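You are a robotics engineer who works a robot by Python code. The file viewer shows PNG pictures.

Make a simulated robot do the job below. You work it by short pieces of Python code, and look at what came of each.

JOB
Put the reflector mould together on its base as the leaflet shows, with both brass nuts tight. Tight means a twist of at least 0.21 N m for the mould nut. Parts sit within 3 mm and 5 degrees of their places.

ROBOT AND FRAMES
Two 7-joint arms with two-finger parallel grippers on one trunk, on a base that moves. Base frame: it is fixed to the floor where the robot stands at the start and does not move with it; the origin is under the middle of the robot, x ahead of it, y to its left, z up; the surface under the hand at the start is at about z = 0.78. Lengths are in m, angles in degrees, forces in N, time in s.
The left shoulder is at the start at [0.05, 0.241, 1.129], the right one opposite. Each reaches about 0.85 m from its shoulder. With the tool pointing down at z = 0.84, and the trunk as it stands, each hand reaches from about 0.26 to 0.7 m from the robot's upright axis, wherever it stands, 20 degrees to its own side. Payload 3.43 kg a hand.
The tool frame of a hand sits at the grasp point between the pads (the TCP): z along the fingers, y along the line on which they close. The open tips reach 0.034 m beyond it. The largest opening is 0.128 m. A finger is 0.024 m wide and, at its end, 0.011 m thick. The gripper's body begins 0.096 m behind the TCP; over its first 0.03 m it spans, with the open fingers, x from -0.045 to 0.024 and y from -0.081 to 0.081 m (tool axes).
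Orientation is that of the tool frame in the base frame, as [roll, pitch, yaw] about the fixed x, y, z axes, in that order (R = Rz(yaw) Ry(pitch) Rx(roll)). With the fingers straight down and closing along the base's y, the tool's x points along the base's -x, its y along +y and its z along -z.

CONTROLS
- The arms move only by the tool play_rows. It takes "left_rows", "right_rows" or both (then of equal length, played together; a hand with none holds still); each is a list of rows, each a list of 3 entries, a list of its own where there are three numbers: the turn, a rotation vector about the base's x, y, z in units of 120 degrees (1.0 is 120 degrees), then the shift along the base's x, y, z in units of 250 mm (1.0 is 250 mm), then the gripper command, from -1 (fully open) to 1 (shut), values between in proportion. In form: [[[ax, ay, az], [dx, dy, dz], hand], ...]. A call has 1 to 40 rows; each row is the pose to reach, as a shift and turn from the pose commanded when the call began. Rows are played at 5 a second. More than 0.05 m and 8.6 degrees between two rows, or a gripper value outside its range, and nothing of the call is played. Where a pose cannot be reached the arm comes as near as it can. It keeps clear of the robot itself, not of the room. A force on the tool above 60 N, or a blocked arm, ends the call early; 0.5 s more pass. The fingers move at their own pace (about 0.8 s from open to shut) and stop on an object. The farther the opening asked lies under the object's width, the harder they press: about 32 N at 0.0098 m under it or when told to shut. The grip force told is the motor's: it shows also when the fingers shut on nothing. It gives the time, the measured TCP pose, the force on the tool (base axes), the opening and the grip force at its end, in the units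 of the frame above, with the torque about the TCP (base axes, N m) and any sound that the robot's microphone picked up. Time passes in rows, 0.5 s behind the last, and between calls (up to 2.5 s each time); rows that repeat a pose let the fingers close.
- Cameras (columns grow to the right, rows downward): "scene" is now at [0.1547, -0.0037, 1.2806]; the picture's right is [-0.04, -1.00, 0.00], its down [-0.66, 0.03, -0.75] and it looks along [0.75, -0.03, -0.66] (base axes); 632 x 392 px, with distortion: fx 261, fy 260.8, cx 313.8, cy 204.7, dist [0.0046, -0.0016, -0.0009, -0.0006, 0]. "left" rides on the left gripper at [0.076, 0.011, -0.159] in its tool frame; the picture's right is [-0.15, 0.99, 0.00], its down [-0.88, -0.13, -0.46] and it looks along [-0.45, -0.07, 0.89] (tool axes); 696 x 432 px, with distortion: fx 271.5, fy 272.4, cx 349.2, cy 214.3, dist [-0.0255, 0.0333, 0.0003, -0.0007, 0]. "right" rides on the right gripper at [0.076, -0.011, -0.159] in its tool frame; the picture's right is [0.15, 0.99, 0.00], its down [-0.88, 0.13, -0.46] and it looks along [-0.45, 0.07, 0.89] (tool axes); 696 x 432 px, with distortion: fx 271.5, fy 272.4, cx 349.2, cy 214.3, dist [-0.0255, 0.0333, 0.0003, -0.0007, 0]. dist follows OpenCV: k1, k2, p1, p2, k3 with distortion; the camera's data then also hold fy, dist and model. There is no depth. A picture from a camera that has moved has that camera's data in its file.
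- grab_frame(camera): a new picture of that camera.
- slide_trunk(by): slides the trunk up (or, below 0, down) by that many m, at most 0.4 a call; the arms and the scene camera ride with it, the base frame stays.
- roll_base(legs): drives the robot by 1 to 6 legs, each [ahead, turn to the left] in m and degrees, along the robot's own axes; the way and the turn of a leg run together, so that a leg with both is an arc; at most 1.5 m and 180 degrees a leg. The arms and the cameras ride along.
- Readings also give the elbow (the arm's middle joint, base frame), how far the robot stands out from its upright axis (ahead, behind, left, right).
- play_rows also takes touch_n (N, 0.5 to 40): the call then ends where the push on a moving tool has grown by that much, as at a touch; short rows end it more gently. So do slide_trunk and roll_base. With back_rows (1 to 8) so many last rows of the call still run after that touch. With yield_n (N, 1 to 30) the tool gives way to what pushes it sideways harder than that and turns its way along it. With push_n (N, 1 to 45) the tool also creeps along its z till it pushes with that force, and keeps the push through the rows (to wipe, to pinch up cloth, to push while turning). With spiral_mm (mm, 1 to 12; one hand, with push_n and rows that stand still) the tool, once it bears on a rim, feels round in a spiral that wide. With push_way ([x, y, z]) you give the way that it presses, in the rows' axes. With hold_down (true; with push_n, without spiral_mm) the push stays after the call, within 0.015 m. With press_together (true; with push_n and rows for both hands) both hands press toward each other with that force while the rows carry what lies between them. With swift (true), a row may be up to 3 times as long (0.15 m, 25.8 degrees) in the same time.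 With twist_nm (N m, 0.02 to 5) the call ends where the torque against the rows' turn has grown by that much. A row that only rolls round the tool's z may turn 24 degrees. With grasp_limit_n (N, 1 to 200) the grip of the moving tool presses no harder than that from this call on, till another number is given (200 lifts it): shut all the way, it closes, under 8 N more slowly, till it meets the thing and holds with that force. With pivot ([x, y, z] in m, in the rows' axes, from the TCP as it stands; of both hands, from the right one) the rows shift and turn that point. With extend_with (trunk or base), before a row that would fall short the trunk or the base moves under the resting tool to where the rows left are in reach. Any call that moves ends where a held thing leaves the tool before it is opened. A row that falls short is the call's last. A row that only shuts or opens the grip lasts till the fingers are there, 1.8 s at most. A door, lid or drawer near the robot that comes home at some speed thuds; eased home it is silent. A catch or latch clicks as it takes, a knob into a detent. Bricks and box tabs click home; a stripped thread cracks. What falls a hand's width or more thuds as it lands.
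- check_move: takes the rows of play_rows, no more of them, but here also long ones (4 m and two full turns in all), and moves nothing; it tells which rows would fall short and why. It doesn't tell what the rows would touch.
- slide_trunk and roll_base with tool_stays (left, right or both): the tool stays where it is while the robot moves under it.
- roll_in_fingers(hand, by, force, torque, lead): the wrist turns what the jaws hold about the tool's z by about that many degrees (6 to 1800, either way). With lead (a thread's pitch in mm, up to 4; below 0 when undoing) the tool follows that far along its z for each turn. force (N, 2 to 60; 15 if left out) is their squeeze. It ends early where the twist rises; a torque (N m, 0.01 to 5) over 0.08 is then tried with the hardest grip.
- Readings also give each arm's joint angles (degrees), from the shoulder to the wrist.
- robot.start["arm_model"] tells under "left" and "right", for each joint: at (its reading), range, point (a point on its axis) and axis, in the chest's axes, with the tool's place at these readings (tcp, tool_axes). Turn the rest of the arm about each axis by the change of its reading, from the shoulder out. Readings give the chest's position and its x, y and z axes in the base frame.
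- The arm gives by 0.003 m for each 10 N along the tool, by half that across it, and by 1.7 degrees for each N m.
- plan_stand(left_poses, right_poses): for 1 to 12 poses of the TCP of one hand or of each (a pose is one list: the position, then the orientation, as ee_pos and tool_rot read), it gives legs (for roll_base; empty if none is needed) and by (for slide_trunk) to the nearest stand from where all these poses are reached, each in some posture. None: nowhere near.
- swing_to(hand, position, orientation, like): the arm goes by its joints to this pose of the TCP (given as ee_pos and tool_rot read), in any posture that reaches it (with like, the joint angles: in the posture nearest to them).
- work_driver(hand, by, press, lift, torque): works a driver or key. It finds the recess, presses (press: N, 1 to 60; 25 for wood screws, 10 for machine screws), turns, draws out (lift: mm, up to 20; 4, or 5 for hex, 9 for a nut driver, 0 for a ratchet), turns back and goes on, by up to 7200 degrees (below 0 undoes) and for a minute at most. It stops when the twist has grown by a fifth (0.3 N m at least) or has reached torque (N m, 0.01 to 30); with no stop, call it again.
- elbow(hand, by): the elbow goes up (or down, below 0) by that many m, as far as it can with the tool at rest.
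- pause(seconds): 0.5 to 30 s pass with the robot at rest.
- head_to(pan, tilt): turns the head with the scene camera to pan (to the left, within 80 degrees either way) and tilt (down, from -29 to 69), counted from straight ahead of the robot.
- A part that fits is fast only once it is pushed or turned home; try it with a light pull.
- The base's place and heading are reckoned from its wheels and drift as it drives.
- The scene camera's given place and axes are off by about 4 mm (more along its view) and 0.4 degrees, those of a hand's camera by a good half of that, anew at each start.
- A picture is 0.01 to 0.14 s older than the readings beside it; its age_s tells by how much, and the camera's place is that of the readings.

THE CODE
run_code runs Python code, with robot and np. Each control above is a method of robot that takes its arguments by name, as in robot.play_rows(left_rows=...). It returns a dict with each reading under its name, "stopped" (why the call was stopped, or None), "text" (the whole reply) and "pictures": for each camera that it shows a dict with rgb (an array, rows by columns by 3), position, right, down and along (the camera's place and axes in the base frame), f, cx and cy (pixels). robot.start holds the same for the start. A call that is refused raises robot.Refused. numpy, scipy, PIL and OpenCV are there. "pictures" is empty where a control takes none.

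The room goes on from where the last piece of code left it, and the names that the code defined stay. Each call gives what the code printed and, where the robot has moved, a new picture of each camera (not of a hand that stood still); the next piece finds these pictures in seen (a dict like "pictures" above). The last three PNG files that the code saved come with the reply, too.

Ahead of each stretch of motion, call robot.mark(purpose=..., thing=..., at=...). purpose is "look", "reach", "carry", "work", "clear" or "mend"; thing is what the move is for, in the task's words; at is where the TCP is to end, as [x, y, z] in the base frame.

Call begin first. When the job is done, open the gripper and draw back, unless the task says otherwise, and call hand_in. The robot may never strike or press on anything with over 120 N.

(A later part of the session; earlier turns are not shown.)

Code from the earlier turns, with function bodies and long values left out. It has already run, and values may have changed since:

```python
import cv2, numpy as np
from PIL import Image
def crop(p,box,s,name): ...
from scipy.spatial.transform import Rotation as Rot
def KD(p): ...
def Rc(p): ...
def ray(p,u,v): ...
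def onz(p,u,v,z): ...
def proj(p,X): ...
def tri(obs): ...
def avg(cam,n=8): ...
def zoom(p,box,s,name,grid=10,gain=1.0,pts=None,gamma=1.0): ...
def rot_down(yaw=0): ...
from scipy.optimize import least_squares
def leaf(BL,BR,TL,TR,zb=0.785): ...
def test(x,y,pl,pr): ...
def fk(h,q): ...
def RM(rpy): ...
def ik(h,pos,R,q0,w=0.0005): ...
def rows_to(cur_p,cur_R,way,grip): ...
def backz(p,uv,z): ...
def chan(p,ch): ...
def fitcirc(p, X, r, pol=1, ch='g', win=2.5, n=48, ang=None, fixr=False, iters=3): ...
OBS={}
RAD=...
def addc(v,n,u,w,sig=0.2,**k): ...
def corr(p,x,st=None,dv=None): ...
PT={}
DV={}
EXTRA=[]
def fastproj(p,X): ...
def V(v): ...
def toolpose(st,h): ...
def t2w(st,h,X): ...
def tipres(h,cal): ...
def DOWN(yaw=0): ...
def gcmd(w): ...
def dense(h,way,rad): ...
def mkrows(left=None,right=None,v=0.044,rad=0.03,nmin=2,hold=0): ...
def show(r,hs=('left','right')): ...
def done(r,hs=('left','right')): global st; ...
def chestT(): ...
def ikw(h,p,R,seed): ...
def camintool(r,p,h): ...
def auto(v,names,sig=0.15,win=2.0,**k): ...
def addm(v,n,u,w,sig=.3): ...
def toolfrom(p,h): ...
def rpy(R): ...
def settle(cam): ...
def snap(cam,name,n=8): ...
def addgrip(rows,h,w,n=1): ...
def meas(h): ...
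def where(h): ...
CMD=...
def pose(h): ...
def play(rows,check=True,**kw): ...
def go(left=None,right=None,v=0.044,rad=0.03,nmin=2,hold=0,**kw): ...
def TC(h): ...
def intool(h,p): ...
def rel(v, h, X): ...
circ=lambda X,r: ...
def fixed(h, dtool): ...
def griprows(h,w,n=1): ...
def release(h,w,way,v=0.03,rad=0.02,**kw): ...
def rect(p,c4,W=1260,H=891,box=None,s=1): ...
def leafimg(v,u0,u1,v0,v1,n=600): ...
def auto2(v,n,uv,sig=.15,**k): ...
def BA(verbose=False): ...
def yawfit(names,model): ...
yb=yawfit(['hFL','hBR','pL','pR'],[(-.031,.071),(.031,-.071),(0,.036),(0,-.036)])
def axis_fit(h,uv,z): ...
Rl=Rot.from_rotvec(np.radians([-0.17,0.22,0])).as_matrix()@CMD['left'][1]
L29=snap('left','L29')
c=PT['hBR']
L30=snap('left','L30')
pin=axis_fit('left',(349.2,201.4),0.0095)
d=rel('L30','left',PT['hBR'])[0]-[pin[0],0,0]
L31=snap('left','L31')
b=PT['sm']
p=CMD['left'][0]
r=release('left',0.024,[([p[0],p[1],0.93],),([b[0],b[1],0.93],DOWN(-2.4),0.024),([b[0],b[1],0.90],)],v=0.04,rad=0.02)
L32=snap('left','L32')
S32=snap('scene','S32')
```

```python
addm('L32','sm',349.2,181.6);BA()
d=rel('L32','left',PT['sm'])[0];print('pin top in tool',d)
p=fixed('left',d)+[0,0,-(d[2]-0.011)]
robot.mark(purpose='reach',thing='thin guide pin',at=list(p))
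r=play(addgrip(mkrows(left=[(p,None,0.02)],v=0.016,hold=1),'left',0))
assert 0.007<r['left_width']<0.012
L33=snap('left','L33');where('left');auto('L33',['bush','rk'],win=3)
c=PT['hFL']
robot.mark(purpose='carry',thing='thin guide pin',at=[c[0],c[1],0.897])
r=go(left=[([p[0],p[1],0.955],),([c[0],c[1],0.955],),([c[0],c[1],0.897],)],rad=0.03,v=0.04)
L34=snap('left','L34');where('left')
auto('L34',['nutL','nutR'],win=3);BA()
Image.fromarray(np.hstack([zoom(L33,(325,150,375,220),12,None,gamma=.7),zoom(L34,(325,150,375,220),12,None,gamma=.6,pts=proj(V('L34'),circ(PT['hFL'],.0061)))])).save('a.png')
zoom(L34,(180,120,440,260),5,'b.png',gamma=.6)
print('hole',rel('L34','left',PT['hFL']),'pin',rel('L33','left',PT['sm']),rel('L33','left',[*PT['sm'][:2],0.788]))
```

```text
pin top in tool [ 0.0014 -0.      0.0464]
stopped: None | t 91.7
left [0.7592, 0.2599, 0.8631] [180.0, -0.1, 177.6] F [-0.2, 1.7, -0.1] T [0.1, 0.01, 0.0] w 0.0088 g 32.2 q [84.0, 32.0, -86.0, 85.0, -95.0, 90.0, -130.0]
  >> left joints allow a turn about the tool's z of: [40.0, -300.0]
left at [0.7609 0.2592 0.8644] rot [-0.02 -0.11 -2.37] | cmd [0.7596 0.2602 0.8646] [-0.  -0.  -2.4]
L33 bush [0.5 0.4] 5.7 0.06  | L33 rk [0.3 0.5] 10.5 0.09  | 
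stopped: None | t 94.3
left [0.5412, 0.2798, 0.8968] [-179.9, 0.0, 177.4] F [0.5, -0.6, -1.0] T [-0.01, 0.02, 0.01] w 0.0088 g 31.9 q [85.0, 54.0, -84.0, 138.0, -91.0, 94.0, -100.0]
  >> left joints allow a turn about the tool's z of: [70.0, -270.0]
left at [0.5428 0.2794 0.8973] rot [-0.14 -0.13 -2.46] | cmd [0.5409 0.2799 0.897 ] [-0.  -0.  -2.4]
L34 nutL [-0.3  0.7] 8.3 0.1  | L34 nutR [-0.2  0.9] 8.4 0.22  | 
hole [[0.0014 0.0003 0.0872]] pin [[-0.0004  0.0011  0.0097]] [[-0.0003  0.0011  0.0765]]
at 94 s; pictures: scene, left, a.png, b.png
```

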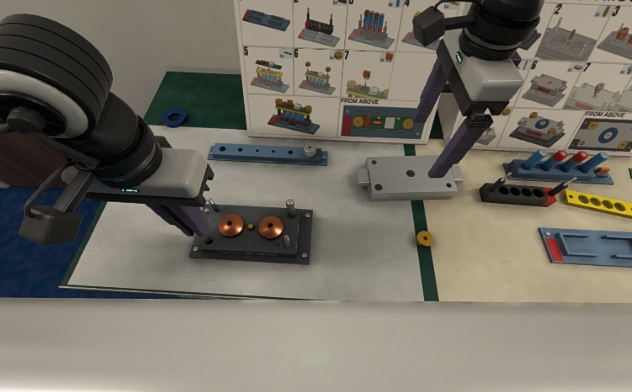

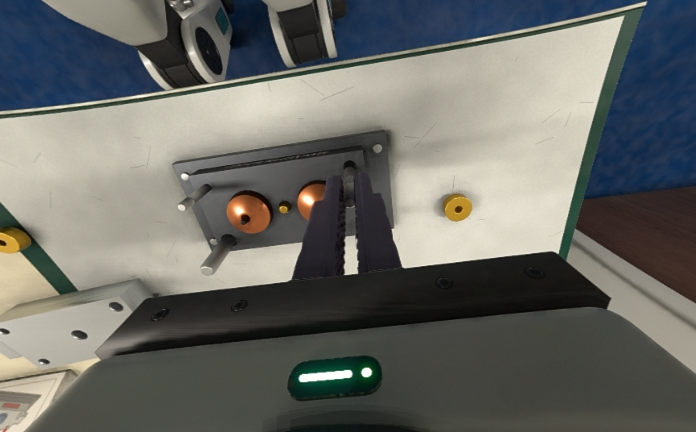

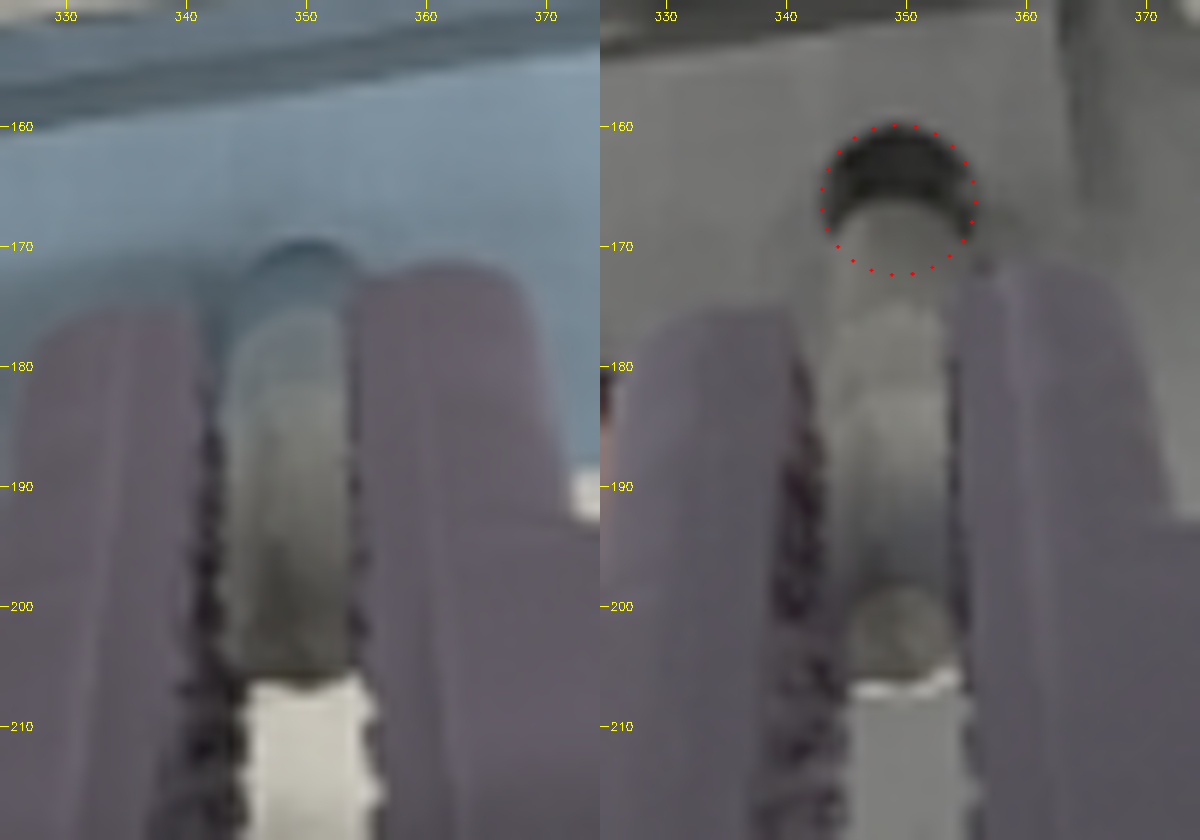

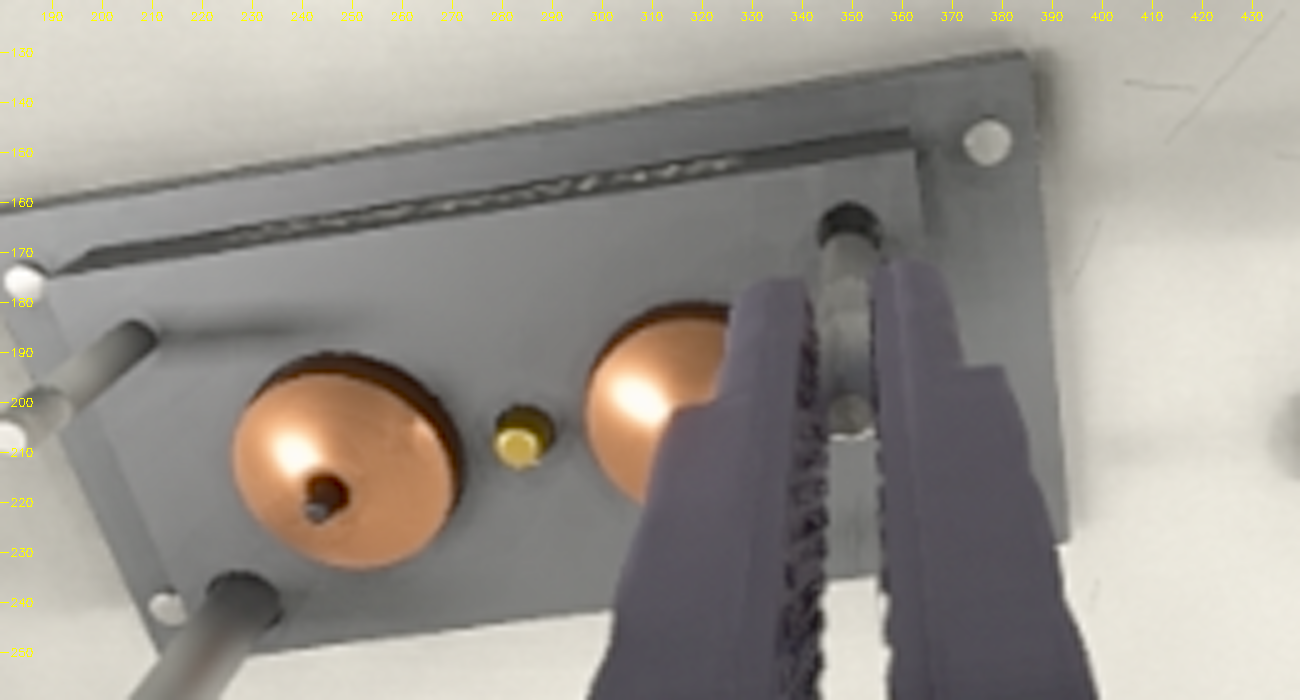

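```python
pin=axis_fit('left',(349.4,202.4),0.0097);print(pin)
d=rel('L34','left',PT['hFL'])[0]-[-0.0005,0.0001,0];print(d)
p=fixed('left',d)
robot.mark(purpose='carry',thing='thin guide pin',at=list(p+[0,0,-0.027]))
r=go(left=[(p+[0,0,-0.005],),(p+[0,0,-0.036],)],v=0.005,rad=0.001,touch_n=10)
CMD['left']=(np.r_[p[:2],CMD['left'][0][2]],DOWN(-2.4))
L35=snap('left','L35');where('left');auto('L35',['nutL','nutR'],win=4);BA()
print('hole',rel('L35','left',PT['hFL']))
zoom(L35,(310,150,390,220),12,'a.png',gamma=.6)
```

```text
[-0.0008 -0.0002  0.0097]
[0.0019 0.0002 0.0872]
stopped: stopped in row 9 (left hand): the force on the tool changed by as much as was asked; the commanded pose now lies on the row's line, as far along as the tool got | t 96.7
left [0.5413, 0.2804, 0.8702] [-180.0, 0.1, 177.4] F [1.5, 1.0, 1.0] T [0.01, -0.04, -0.02] w 0.0088 g 32.2 q [81.0, 54.0, -86.0, 138.0, -96.0, 91.0, -99.0]
  >> left joints allow a turn about the tool's z of: [70.0, -270.0]
  >> stopped in row 9 (left hand): the force on the tool changed by as much as was asked; the commanded pose now lies on the row's line, as far along as the tool got
left at [0.5394 0.2798 0.8705] rot [-0.07 -0.08 -2.6 ] | cmd [0.539  0.2802 0.8705] [-0.  -0.  -2.4]
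L35 nutL [-0.2 -0.8] 8.1 0.09  | L35 nutR [1.5 1.2] 4.4 0.37 BAD | 
hole [[-0.0009  0.0002  0.061 ]]
at 97 s; pictures: scene, left, a.png
```

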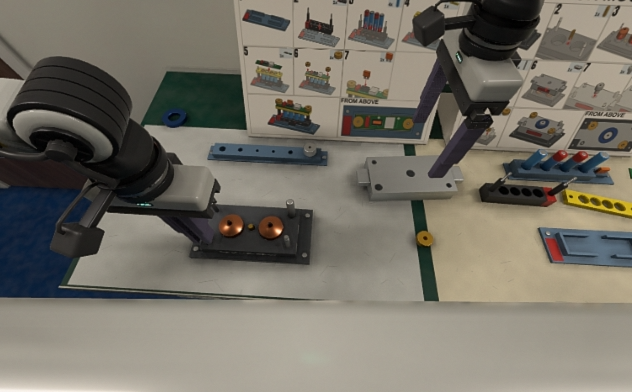

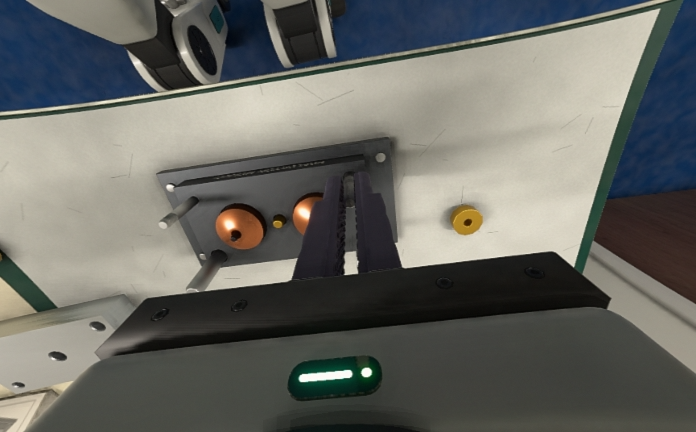

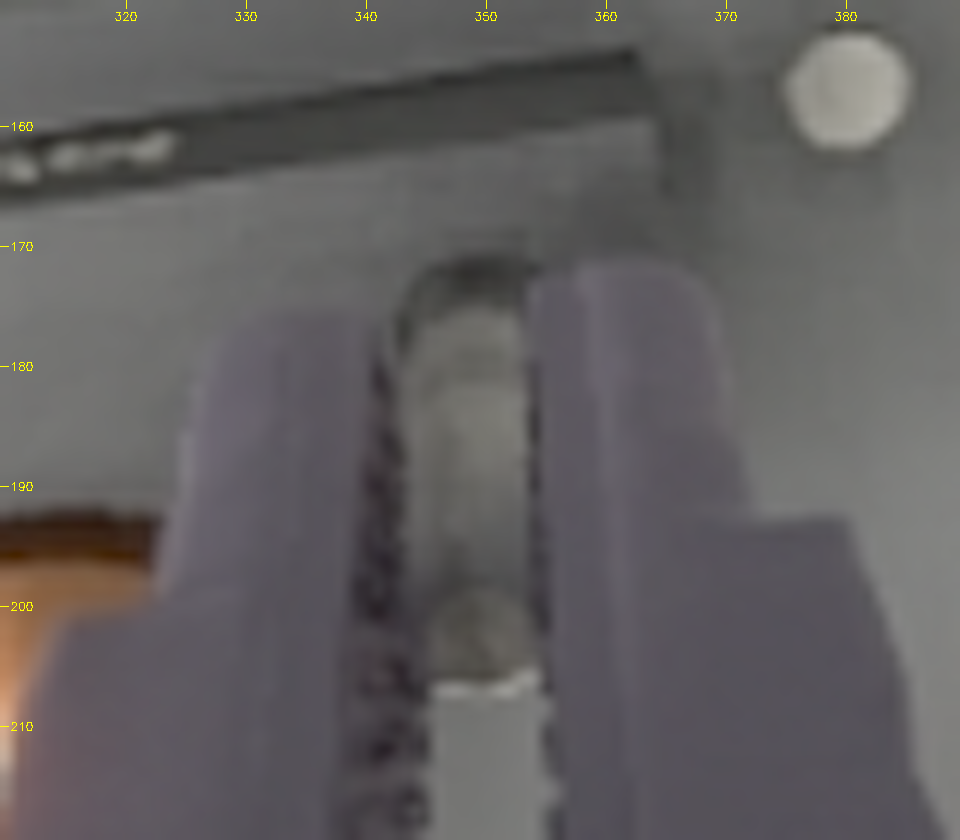

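```python
p=CMD['left'][0]
robot.mark(purpose='clear',thing='thin guide pin',at=[0.65,0.45,0.94])
r=release('left',0.02,[([p[0],p[1],0.935],),([0.65,0.45,0.94],DOWN(-2.4),0.045)],v=0.04,rad=0.025)
L36=snap('left','L36');S36=snap('scene','S36');R36=snap('right','R36');where('left');where('right')
auto('L36',['nutL','bush','rk'],win=3);auto('S36',['nutR','nutL','uFL','bush','rk']);auto('R36',['uFL','uBL','uC','uFR','uBR','nutR'],win=3)
zoom(L36,(0,30,260,200),5,'a.png',gamma=.7)
zoom(S36,(185,185,320,270),10,'b.png',gamma=.6)
```

```text
stopped: None | t 99.9
left [0.6525, 0.4477, 0.9387] [-179.9, -0.1, 177.8] F [0.8, 0.0, 0.0] T [0.01, 0.02, 0.02] w 0.0476 g 0.1 q [87.0, 71.0, -79.0, 110.0, -88.0, 99.0, -143.0]
  >> left joints allow a turn about the tool's z of: [30.0, -310.0]
left at [0.6524 0.4485 0.94  ] rot [-0.22  0.23 -2.23] | cmd [0.65 0.45 0.94] [-0.  -0.  -2.4]
right at [ 0.6955 -0.105   0.9303] rot [ -0.15   0.46 -87.01] | cmd [ 0.6952 -0.1035  0.93  ] [  0.  -0. -87.]
L36 nutL [-0.2  0.3] 8.2 0.13  | L36 bush [-0.4  0.3] 5.4 0.09  | L36 rk [-0.3  0.2] 10.2 0.06  | 
S36 nutR [0.  0.1] 7.6 0.09  | S36 nutL [0.1 0. ] 7.9 0.1  | S36 uFL [-0.1  0.1] 15.6 0.1  | S36 bush [-0.   0.1] 4.6 0.06  | S36 rk [-0.  -0.1] 9.3 0.06  | 
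R36 uFL [-0.5  0.2] 16.0 0.11  | R36 uBL [-0.2  0.2] 11.0 0.12  | R36 uC [-0.3  0.2] 17.7 0.11  | R36 uFR [-0.4  0.1] 10.9 0.12  | R36 uBR [-0.3  0.3] 11.8 0.1  | R36 nutR [-0.3  0.2] 8.7 0.12  |
at 100 s; pictures: scene, left, a.png, b.png
```

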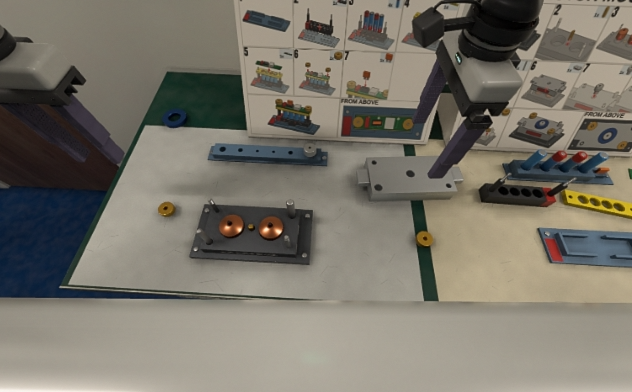

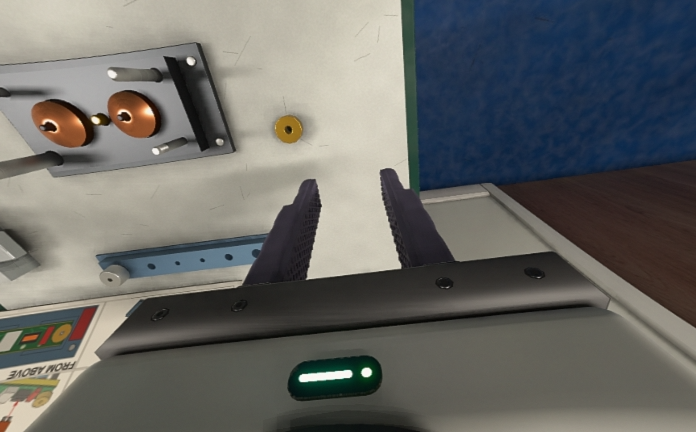

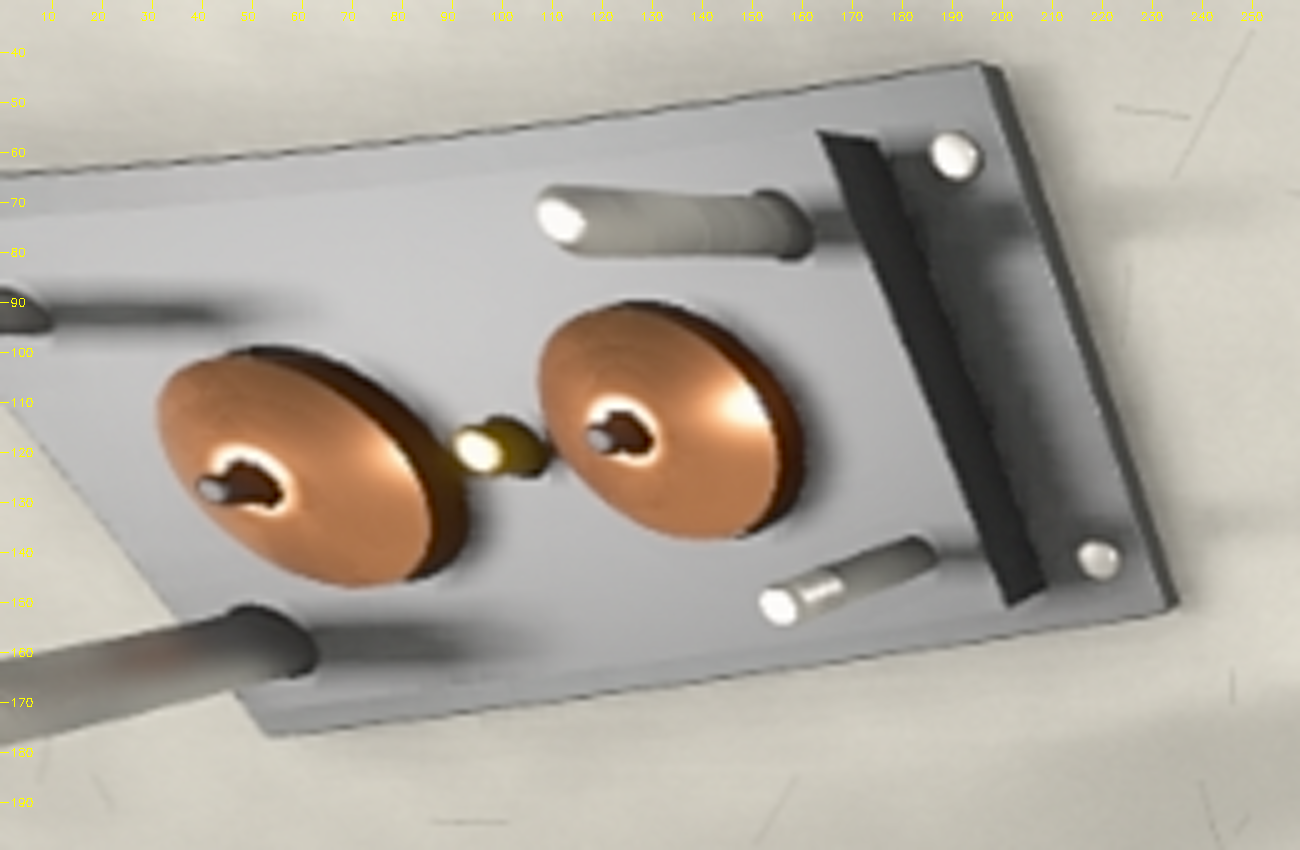

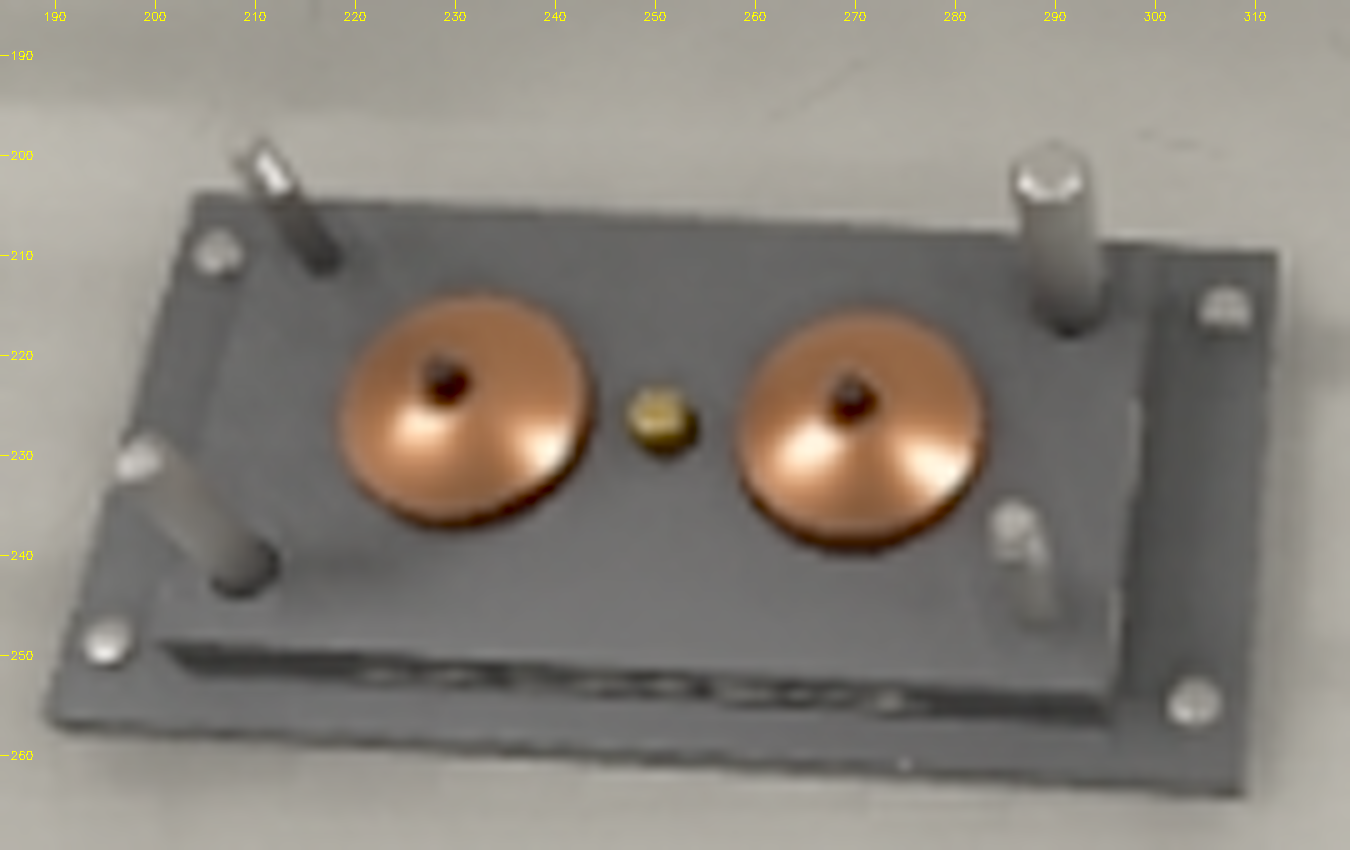

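```python
addm('L36','gFL',111.8,73.4);addm('S36','gFL',198.5,230.5);addm('L36','sBL',155.3,150.8);addm('L36','brassTop',95.2,119.7)
addm('L36','bL',119.7,117.2);addm('L36','bR',42.5,127.2);addm('L34','bR',243.2,221.7);addm('L30','bL',471.2,122.3,.8);addm('L26','bR',272.5,186.2)
BA()
for n,b in(('gFL','hFL'),('bL','cL'),('bR','cR'),('sBL','hC'),('sFR','hC')): print(n,PT[n]-PT[b])
U=rel('R36','right',[PT[n] for n in('uC','uFL','uBL','uFR','uBR')]);print(U)
axl=(U[1]+U[2]-U[3]-U[4]);print('yaw in tool',np.degrees(np.arctan2(axl[1],axl[0])),'tilt',np.degrees(axl[2]/np.linalg.norm(axl)),np.degrees((U[2]+U[4]-U[1]-U[3])[2]/.124))
print('corners',backz(V('R36'),[(316,60),(415,77),(304,226),(380,235)],PT['uC'][2])-PT['uC'])
```

```text
gFL [-0.0001 -0.0007  0.0509]
bL [ 0.0001 -0.001   0.0057]
bR [0.     0.0004 0.0079]
sBL [0.0337 0.0695 0.0458]
sFR [-0.0339 -0.07    0.0451]
[[ 0.0008  0.0001  0.117 ]
 [ 0.0718 -0.0309  0.1176]
 [ 0.0717  0.0311  0.117 ]
 [-0.0702 -0.031   0.117 ]
 [-0.07    0.0309  0.1165]]
yaw in tool 0.05456641480447572 tilt 0.20259066808167267 -0.5076593204264733
corners [[-0.0491  0.0828  0.    ]
 [ 0.0411  0.0871  0.    ]
 [-0.039  -0.0871  0.    ]
 [ 0.0507 -0.0813  0.    ]]
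at 100 s; pictures: none, as the robot has not moved
```

```python
mp,mR=meas('right');dw=mR@U[0]
p=CMD['right'][0]+dw+[0,0,0.008]
Rr=Rot.from_rotvec(np.radians([0.08,-0.28,0])).as_matrix()@CMD['right'][1]
robot.mark(purpose='reach',thing='upper mould plate',at=list(p))
r=play(addgrip(mkrows(right=[(p,Rr,0.106)],v=0.03,hold=1),'right',0))
assert 0.085<r['right_width']<0.093
R37=snap('right','R37');where('right')
def plate_in_tool(p,z0):
    T_=intool('right',p);M={'uC':(0,0),'uFL':(.071,-.031),'uBL':(.071,.031),'uFR':(-.071,-.031),'uBR':(-.071,.031)};ob={}
    for n,(x,y) in M.items():
        f=fitcirc(T_,[x,y,z0],RAD[n],win=4)
        if f['rms']<0.3 and abs(f['r']/RAD[n]-1)<.15: ob[n]=f['uv']
    def g(x):
        R=Rot.from_rotvec(x[3:]).as_matrix();return np.concatenate([fastproj(T_,(R@np.array([*M[n],0])+x[:3])[None])[0]-ob[n] for n in ob]+[x[3:5]*3])
    s=least_squares(g,[0,0,z0,0,0,0],x_scale=1e-3);print('plate in tool',list(ob),s.x[:3],np.degrees(s.x[3:]),np.abs(s.fun).max());return s.x
X37=plate_in_tool(R37,0.008)
robot.mark(purpose='carry',thing='upper mould plate',at=list(p+[0,0,0.02]))
r=go(right=[(p+[0,0,0.02],)],v=0.01)
R38=snap('right','R38');where('right');X38=plate_in_tool(R38,0.008)
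```

```text
stopped: None | t 102.4
right [0.6962, -0.1032, 0.8219] [179.9, -0.4, 93.1] F [1.2, 0.5, 1.8] T [-0.24, 0.37, 0.1] w 0.0902 g 31.8 q [97.0, 43.0, -112.0, 104.0, 91.0, -72.0, 148.0]
  >> right joints allow a turn about the tool's z of: [20.0, -320.0]
right at [ 0.6958 -0.1043  0.8228] rot [  0.48   0.29 -86.91] | cmd [ 0.6945 -0.1023  0.821 ] [  0.28  -0.16 -86.99]
plate in tool ['uC', 'uFL', 'uBL'] [ 0.0004 -0.0001  0.0095] [-0.2091 -0.2511 -0.0016] 0.013148303733796742
stopped: None | t 103.9
right [0.6954, -0.103, 0.8413] [-179.9, -0.4, 93.0] F [-0.5, -0.4, -10.1] T [0.02, 0.0, -0.02] w 0.0902 g 32.0 q [99.0, 43.0, -110.0, 105.0, 93.0, -74.0, 147.0]
  >> right joints allow a turn about the tool's z of: [20.0, -320.0]
right at [ 0.6944 -0.1044  0.8404] rot [  0.35   0.54 -86.86] | cmd [ 0.6945 -0.1023  0.841 ] [  0.28  -0.16 -86.99]
plate in tool ['uC', 'uFL', 'uBL'] [ 0.0004 -0.0001  0.0096] [-0.3369 -0.5749  0.0105] 0.030100141564972906
at 104 s; pictures: scene, right, left
```

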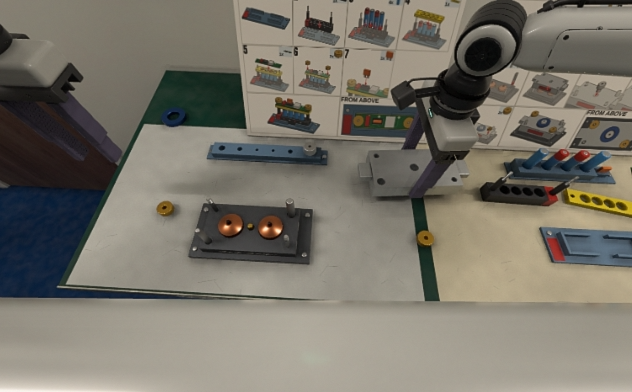

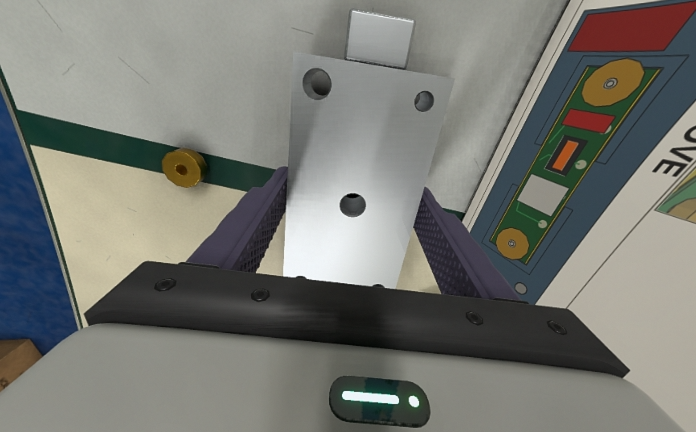

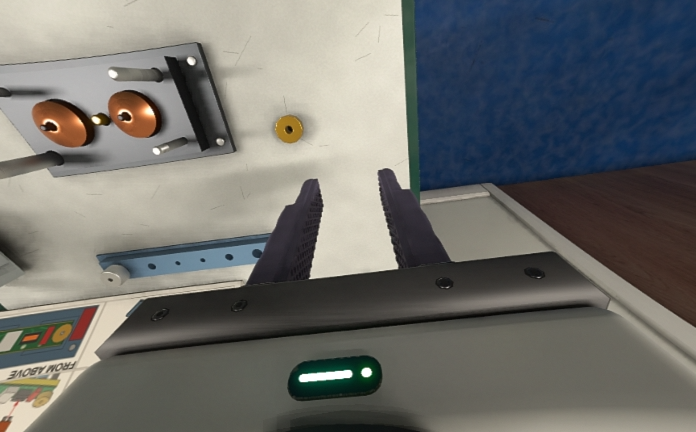

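```python
def tilt(R): return np.round(np.degrees(R[:2,2]),2),round(float(np.degrees(np.arctan2(-R[0,1],R[1,1]))),2)
def where(h): a,b=meas(h);print(h,'at',a,'z-axis lean/yaw',*tilt(b),'| cmd',CMD[h][0],*tilt(CMD[h][1]));return a,b
where('right')
hc=PT['hC'];p=CMD['right'][0]
way=[([p[0],p[1],0.92],None),([0.625,0.03,0.93],DOWN(0)),([hc[0],hc[1],0.93],DOWN(yb+90)),([hc[0],hc[1],0.909],None)]
rows=mkrows(right=way,rad=0.02,v=0.042);print(len(rows['right_rows']))
robot.mark(purpose='carry',thing='upper mould plate',at=[hc[0],hc[1],0.909])
r=play(rows)
R39=snap('right','R39');L39=snap('left','L39');S39=snap('scene','S39');where('right');X39=plate_in_tool(R39,0.0095)
zoom(R39,(250,0,500,250),5,'a.png',gamma=.8)
zoom(L39,(0,30,260,220),5,'b.png',gamma=.7)
zoom(S39,(165,170,330,275),8,'c.png',gamma=.6)
```

```text
right at [ 0.6944 -0.1044  0.8404] z-axis lean/yaw [-0.14  0.56] -86.86 | cmd [ 0.6945 -0.1023  0.841 ] [0.28 0.08] -87.0
29
stopped: None | t 110.1
right [0.5688, 0.2082, 0.9074] [-179.8, 0.0, -92.5] F [-0.4, 0.0, -10.9] T [0.0, 0.0, 0.04] w 0.0902 g 32.4 q [96.0, -7.0, -93.0, 93.0, 96.0, -86.0, 12.0]
  >> right joints allow a turn about the tool's z of: [160.0, -180.0]
right at [0.5678 0.2087 0.9068] z-axis lean/yaw [ 0.15 -0.01] 87.62 | cmd [0.5689 0.2076 0.909 ] [-0. -0.] 87.68
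plate in tool ['uC', 'uFL', 'uBL'] [ 0.0004 -0.0002  0.0097] [-0.2177 -0.3845  0.0078] 0.020130245265255902
at 110 s; pictures: scene, right, a.png, b.png, c.png
```

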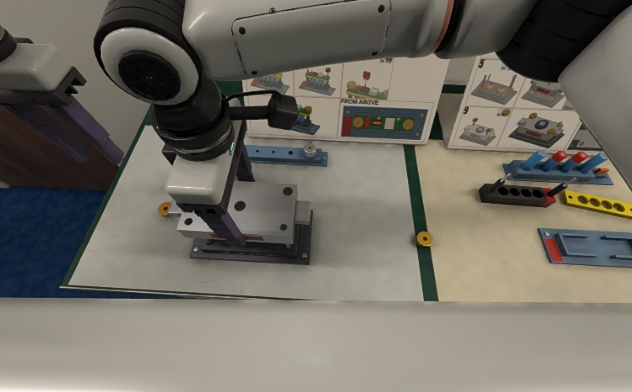

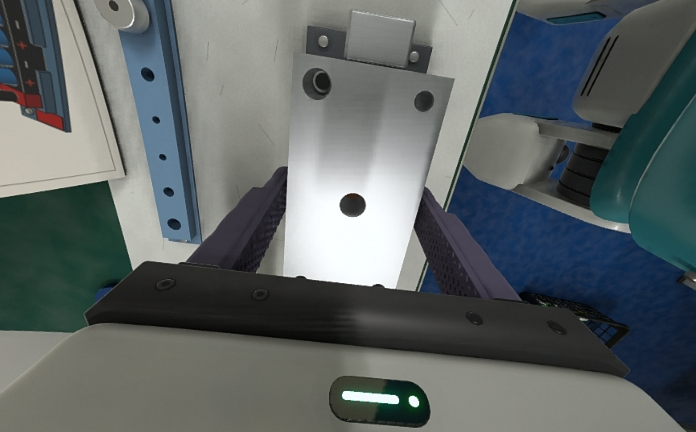

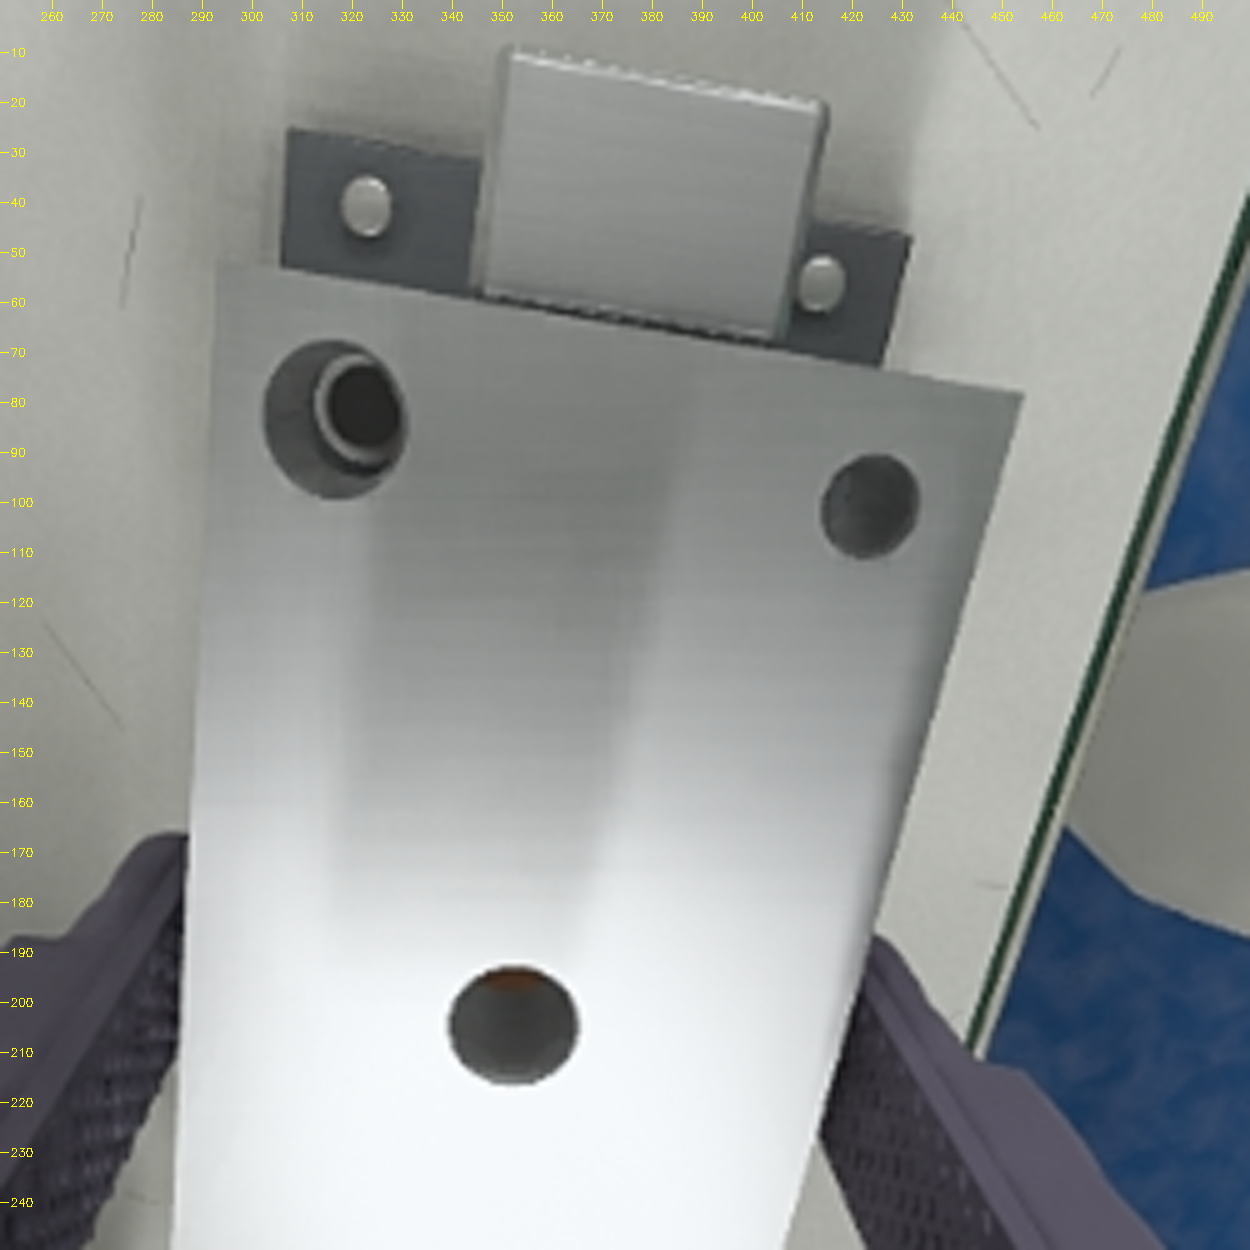

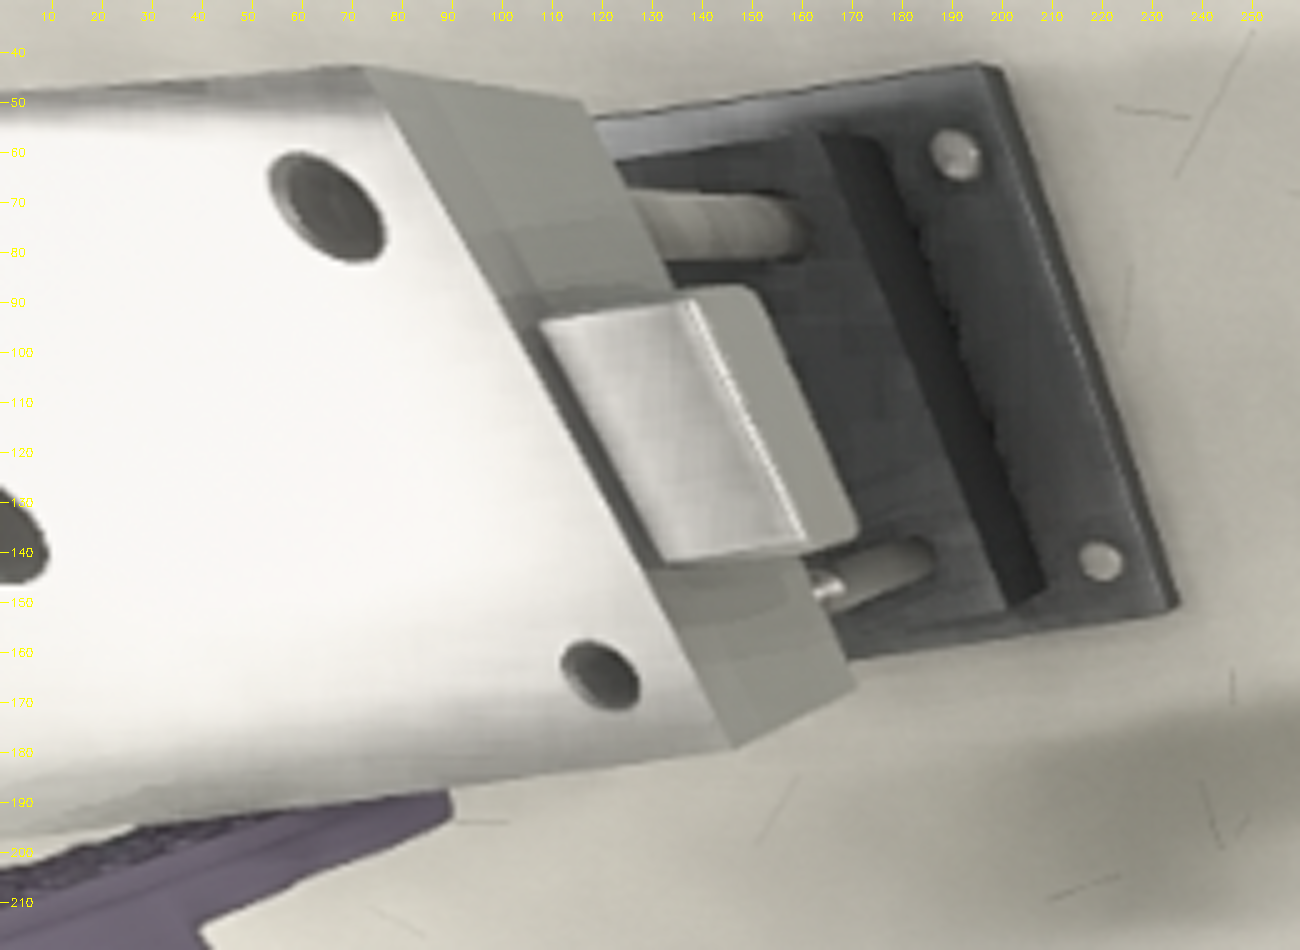

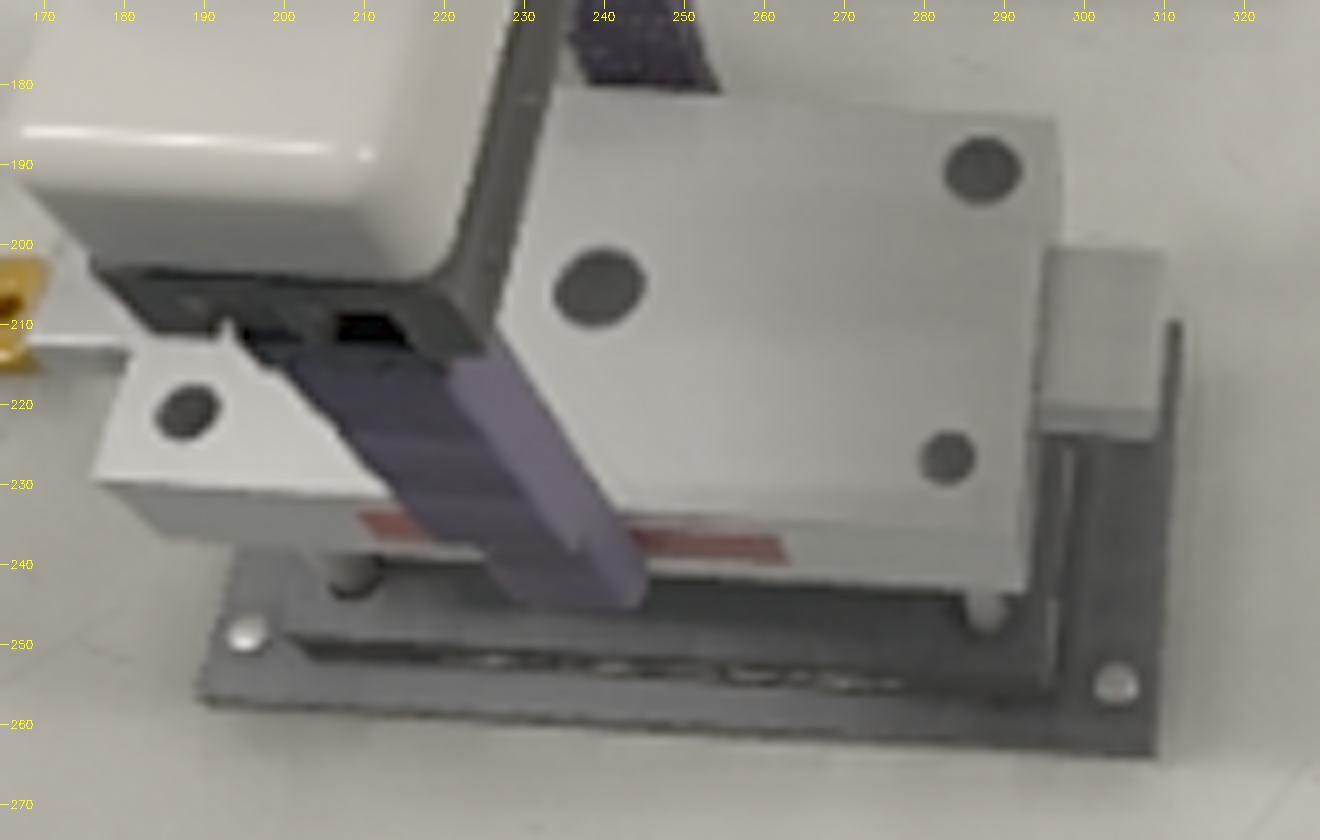

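```python
rd=(PT['big']-PT['bush']);rd[2]=0;rd/=np.linalg.norm(rd)
for n,s_,r_ in(('rk2',.038,.003),('rk3',.0737,.003),('rk4',.1122,.0053),('rk5',.1522,.0073)): PT[n]=PT['rk']+rd*s_;RAD[n]=r_
auto('L36',['rk2','rk3','rk4','rk5']);auto('L39',['rk','rk2','rk3','rk4','rk5','bush','nutL']);auto('S39',['rk','nutR','bush']);auto('L32',['rk2','rk3','rk5']);auto('S36',['rk4','rk5'])
auto('R39',['rk','rk2','rk3','rk4','rk5'],win=3.5)
for v,d_ in dict(R39=dict(scBR=(323,40.8),scFR=(414,56.2)),S39=dict(scFR=(304,255),scFL=(195.2,248.7)),S36=dict(scFR=(303.8,254.8),scFL=(195.1,248.6),scBR=(307,215.2),scBL=(206.2,209.6)),
   L39=dict(scFL=(190.8,60.3),scBL=(219.7,141.8)),L36=dict(scFL=(190.6,60.5),scBL=(219.3,141.4)),R17=dict(scBR=(280.6,120.8),scFR=(373.3,85)),L4=dict(scFR=(254.3,28.1),scBR=(274,102.8),scBL=(432.7,75.6))).items():
    for n,uv in d_.items(): addm(v,n,*uv,.3)
Rb=Rot.from_rotvec([0,0,np.radians(yb)]).as_matrix()
MOD=dict(vBR=(.031,-.071,'uFL'),vFR=(-.031,-.071,'uBL'),vC=(0,0,'uC'),vFL=(-.031,.071,'uBR'),vBL=(.031,.071,'uFR'))
for n,(x,y,u) in MOD.items(): PT[n]=PT['hC']*[1,1,0]+Rb@[x,y,0]+[0,0,0.8975];RAD[n]=RAD[u]+.0002
auto('R39',['vBR','vFR','vC'],win=4);auto('S39',['vBR','vFR','vC','vFL'],win=2.5);auto('L39',['vFL','vBL'],win=4)
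```

```text
L36 rk2 [ 0.  -0.2] 6.5 0.07  | L36 rk3 [ 0.2 -0.1] 6.3 0.09  | L36 rk4 [-0.1  0. ] 10.5 0.06  | L36 rk5 [0.1 0. ] 14.7 0.11  | 
L39 rk [-0.2  0.1] 10.2 0.08  | L39 rk2 [-0.2  0. ] 6.3 0.06  | L39 rk3 [0.  0.1] 6.1 0.09  | L39 rk4 [-0.3  0.1] 10.5 0.07  | L39 rk5 [-0.3  0.1] 14.2 0.13  | L39 bush [-0.3  0.3] 5.4 0.07  | L39 nutL [-0.2 -0.1] 8.1 0.15  | 
S39 rk [ 0.  -0.1] 9.6 0.08  | S39 nutR [-0.   0.1] 7.8 0.07  | S39 bush [-0.  -0.1] 4.8 0.04  | 
L32 rk2 [ 0.  -0.1] 6.8 0.07  | L32 rk3 [ 0.3 -0.1] 6.6 0.09  | L32 rk5 [-0.1 -0. ] 14.7 0.08  | 
S36 rk4 [-0.  -0.1] 10.2 0.08  | S36 rk5 [ 0.1 -0.1] 13.8 0.1  | 
R39 rk [ 3.  -0.1] 10.6 0.05  | R39 rk2 [ 2.6 -0.3] 6.6 0.07  | R39 rk3 [ 2.2 -0.3] 6.6 0.09  | R39 rk4 [ 1.9 -0.9] 10.6 0.1  | R39 rk5 [ 1.6 -1.1] 14.6 0.08  | 
R39 vBR [2.1 1.4] 16.1 0.27  | R39 vFR [1.2 1.4] 11.2 0.1  | R39 vC [1.3 0.8] 17.9 0.12  | 
S39 vBR [-0.3 -0.3] 15.7 0.11  | S39 vFR [-0.3 -0. ] 10.7 0.1  | S39 vC [-0.5 -0.3] 17.7 0.09  | S39 vFL [-0.8 -0.5] 11.8 0.09  | 
L39 vFL [-1.9 -0.4] 12.2 0.06  | L39 vBL [-1.4  0.8] 11.2 0.1  |
at 110 s; pictures: none, as the robot has not moved
```

```python
addm('R39','gBR',322.2,80.6,.3);addm('S36','gBR',289.3,201.7,.4);addm('S32','gBR',289.4,201.7,.4)
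def rigid(names,M):
    def fn(X,cal):
        P_=np.array([X(n) for n in names]);P0=P_-P_.mean(0);M0=M-M.mean(0)
        u,_,vt=np.linalg.svd(P0.T@M0);R=u@np.diag([1,1,np.linalg.det(u@vt)])@vt
        return ((P0-M0@R.T)/1.5e-4).ravel()
    return fn
VM=np.array([[*MOD[n][:2],0] for n in MOD])
PT['gBR']=PT['hBR']+[0,0,.051]
_BAsrc=None
# single-view points cannot enter; add the second sight of vBL from the hand picture later
names=[n for n in MOD if sum(1 for k in OBS if k[1]==n)>=2];print(names)
EXTRA[4:]=[rigid(names,np.array([[*MOD[n][:2],0] for n in names]))]
import time;t0=time.time();BA();print(time.time()-t0)
def platefit(views):
    def g(x):
        R=Rot.from_rotvec(x[3:]).as_matrix()@Rb
        return np.concatenate([(fastproj(V(v),(R@[*MOD[n][:2],0]+x[:3])[None])[0]-OBS[(v,n)][:2]) for v in views for n in MOD if (v,n) in OBS])
    s=least_squares(g,[*PT['hC'][:2],0.897,0,0,0],x_scale=1e-3);print('plate-hC',s.x[:3]-PT['hC'],'rot',np.degrees(s.x[3:]),'res',np.round(s.fun,1));return s.x
x=platefit(['R39','S39','L39'])
Rp=Rot.from_rotvec(x[3:]).as_matrix()@Rb
for n,b in(('vBR','gBR'),('vFL','gFL'),('vBL','sBL'),('vFR','sFR')): print(n,b,(Rp@[*MOD[n][:2],-0.031]+x[:3]-PT[b])*1e3)
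print(PT['gBR']-PT['hBR'],DV['R39'])
```

```text
['vBR', 'vFR', 'vC', 'vFL']
85.18589806556702
plate-hC [0.0001 0.0006 0.0884] rot [ 0.4825 -0.3476 -0.0191] res [-0.  -0.1 -0.   0.  -0.   0.  -0.   0.1 -0.1 -0.1 -0.1 -0.   0.  -0.
  0.   0.1 -0.1 -0.2]
vBR gBR [-0.1923  1.2472  6.7312]
vFL gFL [0.3558 1.5125 7.0491]
vBL sBL [ 0.4225  0.9553 12.4269]
vFR sFR [ 0.3134  1.1213 11.5018]
[ 0.0004 -0.0004  0.0502] [ 0.0005 -0.      0.001   0.0004 -0.002   0.0013]
at 110 s; pictures: none, as the robot has not moved
```

```python
p=CMD['right'][0]+[0,-0.0009,0]
Rr=Rot.from_rotvec(np.radians([-0.35,0.25,0])).as_matrix()@CMD['right'][1]
robot.mark(purpose='carry',thing='upper mould plate',at=list(p+[0,0,-0.058]))
r=go(right=[(p+[0,0,-0.003],Rr),(p+[0,0,-0.064],)],v=0.005,rad=0.001,touch_n=16)
R40=snap('right','R40');L40=snap('left','L40');S40=snap('scene','S40');where('right');X40=plate_in_tool(R40,0.0095)
zoom(L40,(0,30,260,220),5,'b.png',gamma=.7)
zoom(S40,(165,170,330,275),8,'c.png',gamma=.6)
```

```text
stopped: stopped in row 15 (right hand): the force on the tool changed by as much as was asked; the commanded pose now lies on the row's line, as far along as the tool got | t 113.8
right [0.5699, 0.2073, 0.8516] [180.0, -0.6, -92.3] F [-1.3, 0.4, -8.5] T [-0.08, -0.07, 0.01] w 0.0902 g 32.6 q [92.0, -7.0, -99.0, 92.0, 91.0, -81.0, 12.0]
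  >> right joints allow a turn about the tool's z of: [160.0, -180.0]
  >> stopped in row 15 (right hand): the force on the tool changed by as much as was asked; the commanded pose now lies on the row's line, as far along as the tool got
right at [0.5685 0.2076 0.8517] z-axis lean/yaw [-0.04 -0.55] 87.7 | cmd [0.5685 0.2076 0.8517] [-0.04 -0.55] 87.7
plate in tool ['uC', 'uFL', 'uBL'] [ 0.0004 -0.0002  0.0095] [-0.6387  0.3385 -0.1032] 0.03692886807857576
at 114 s; pictures: scene, right, b.png, c.png
```

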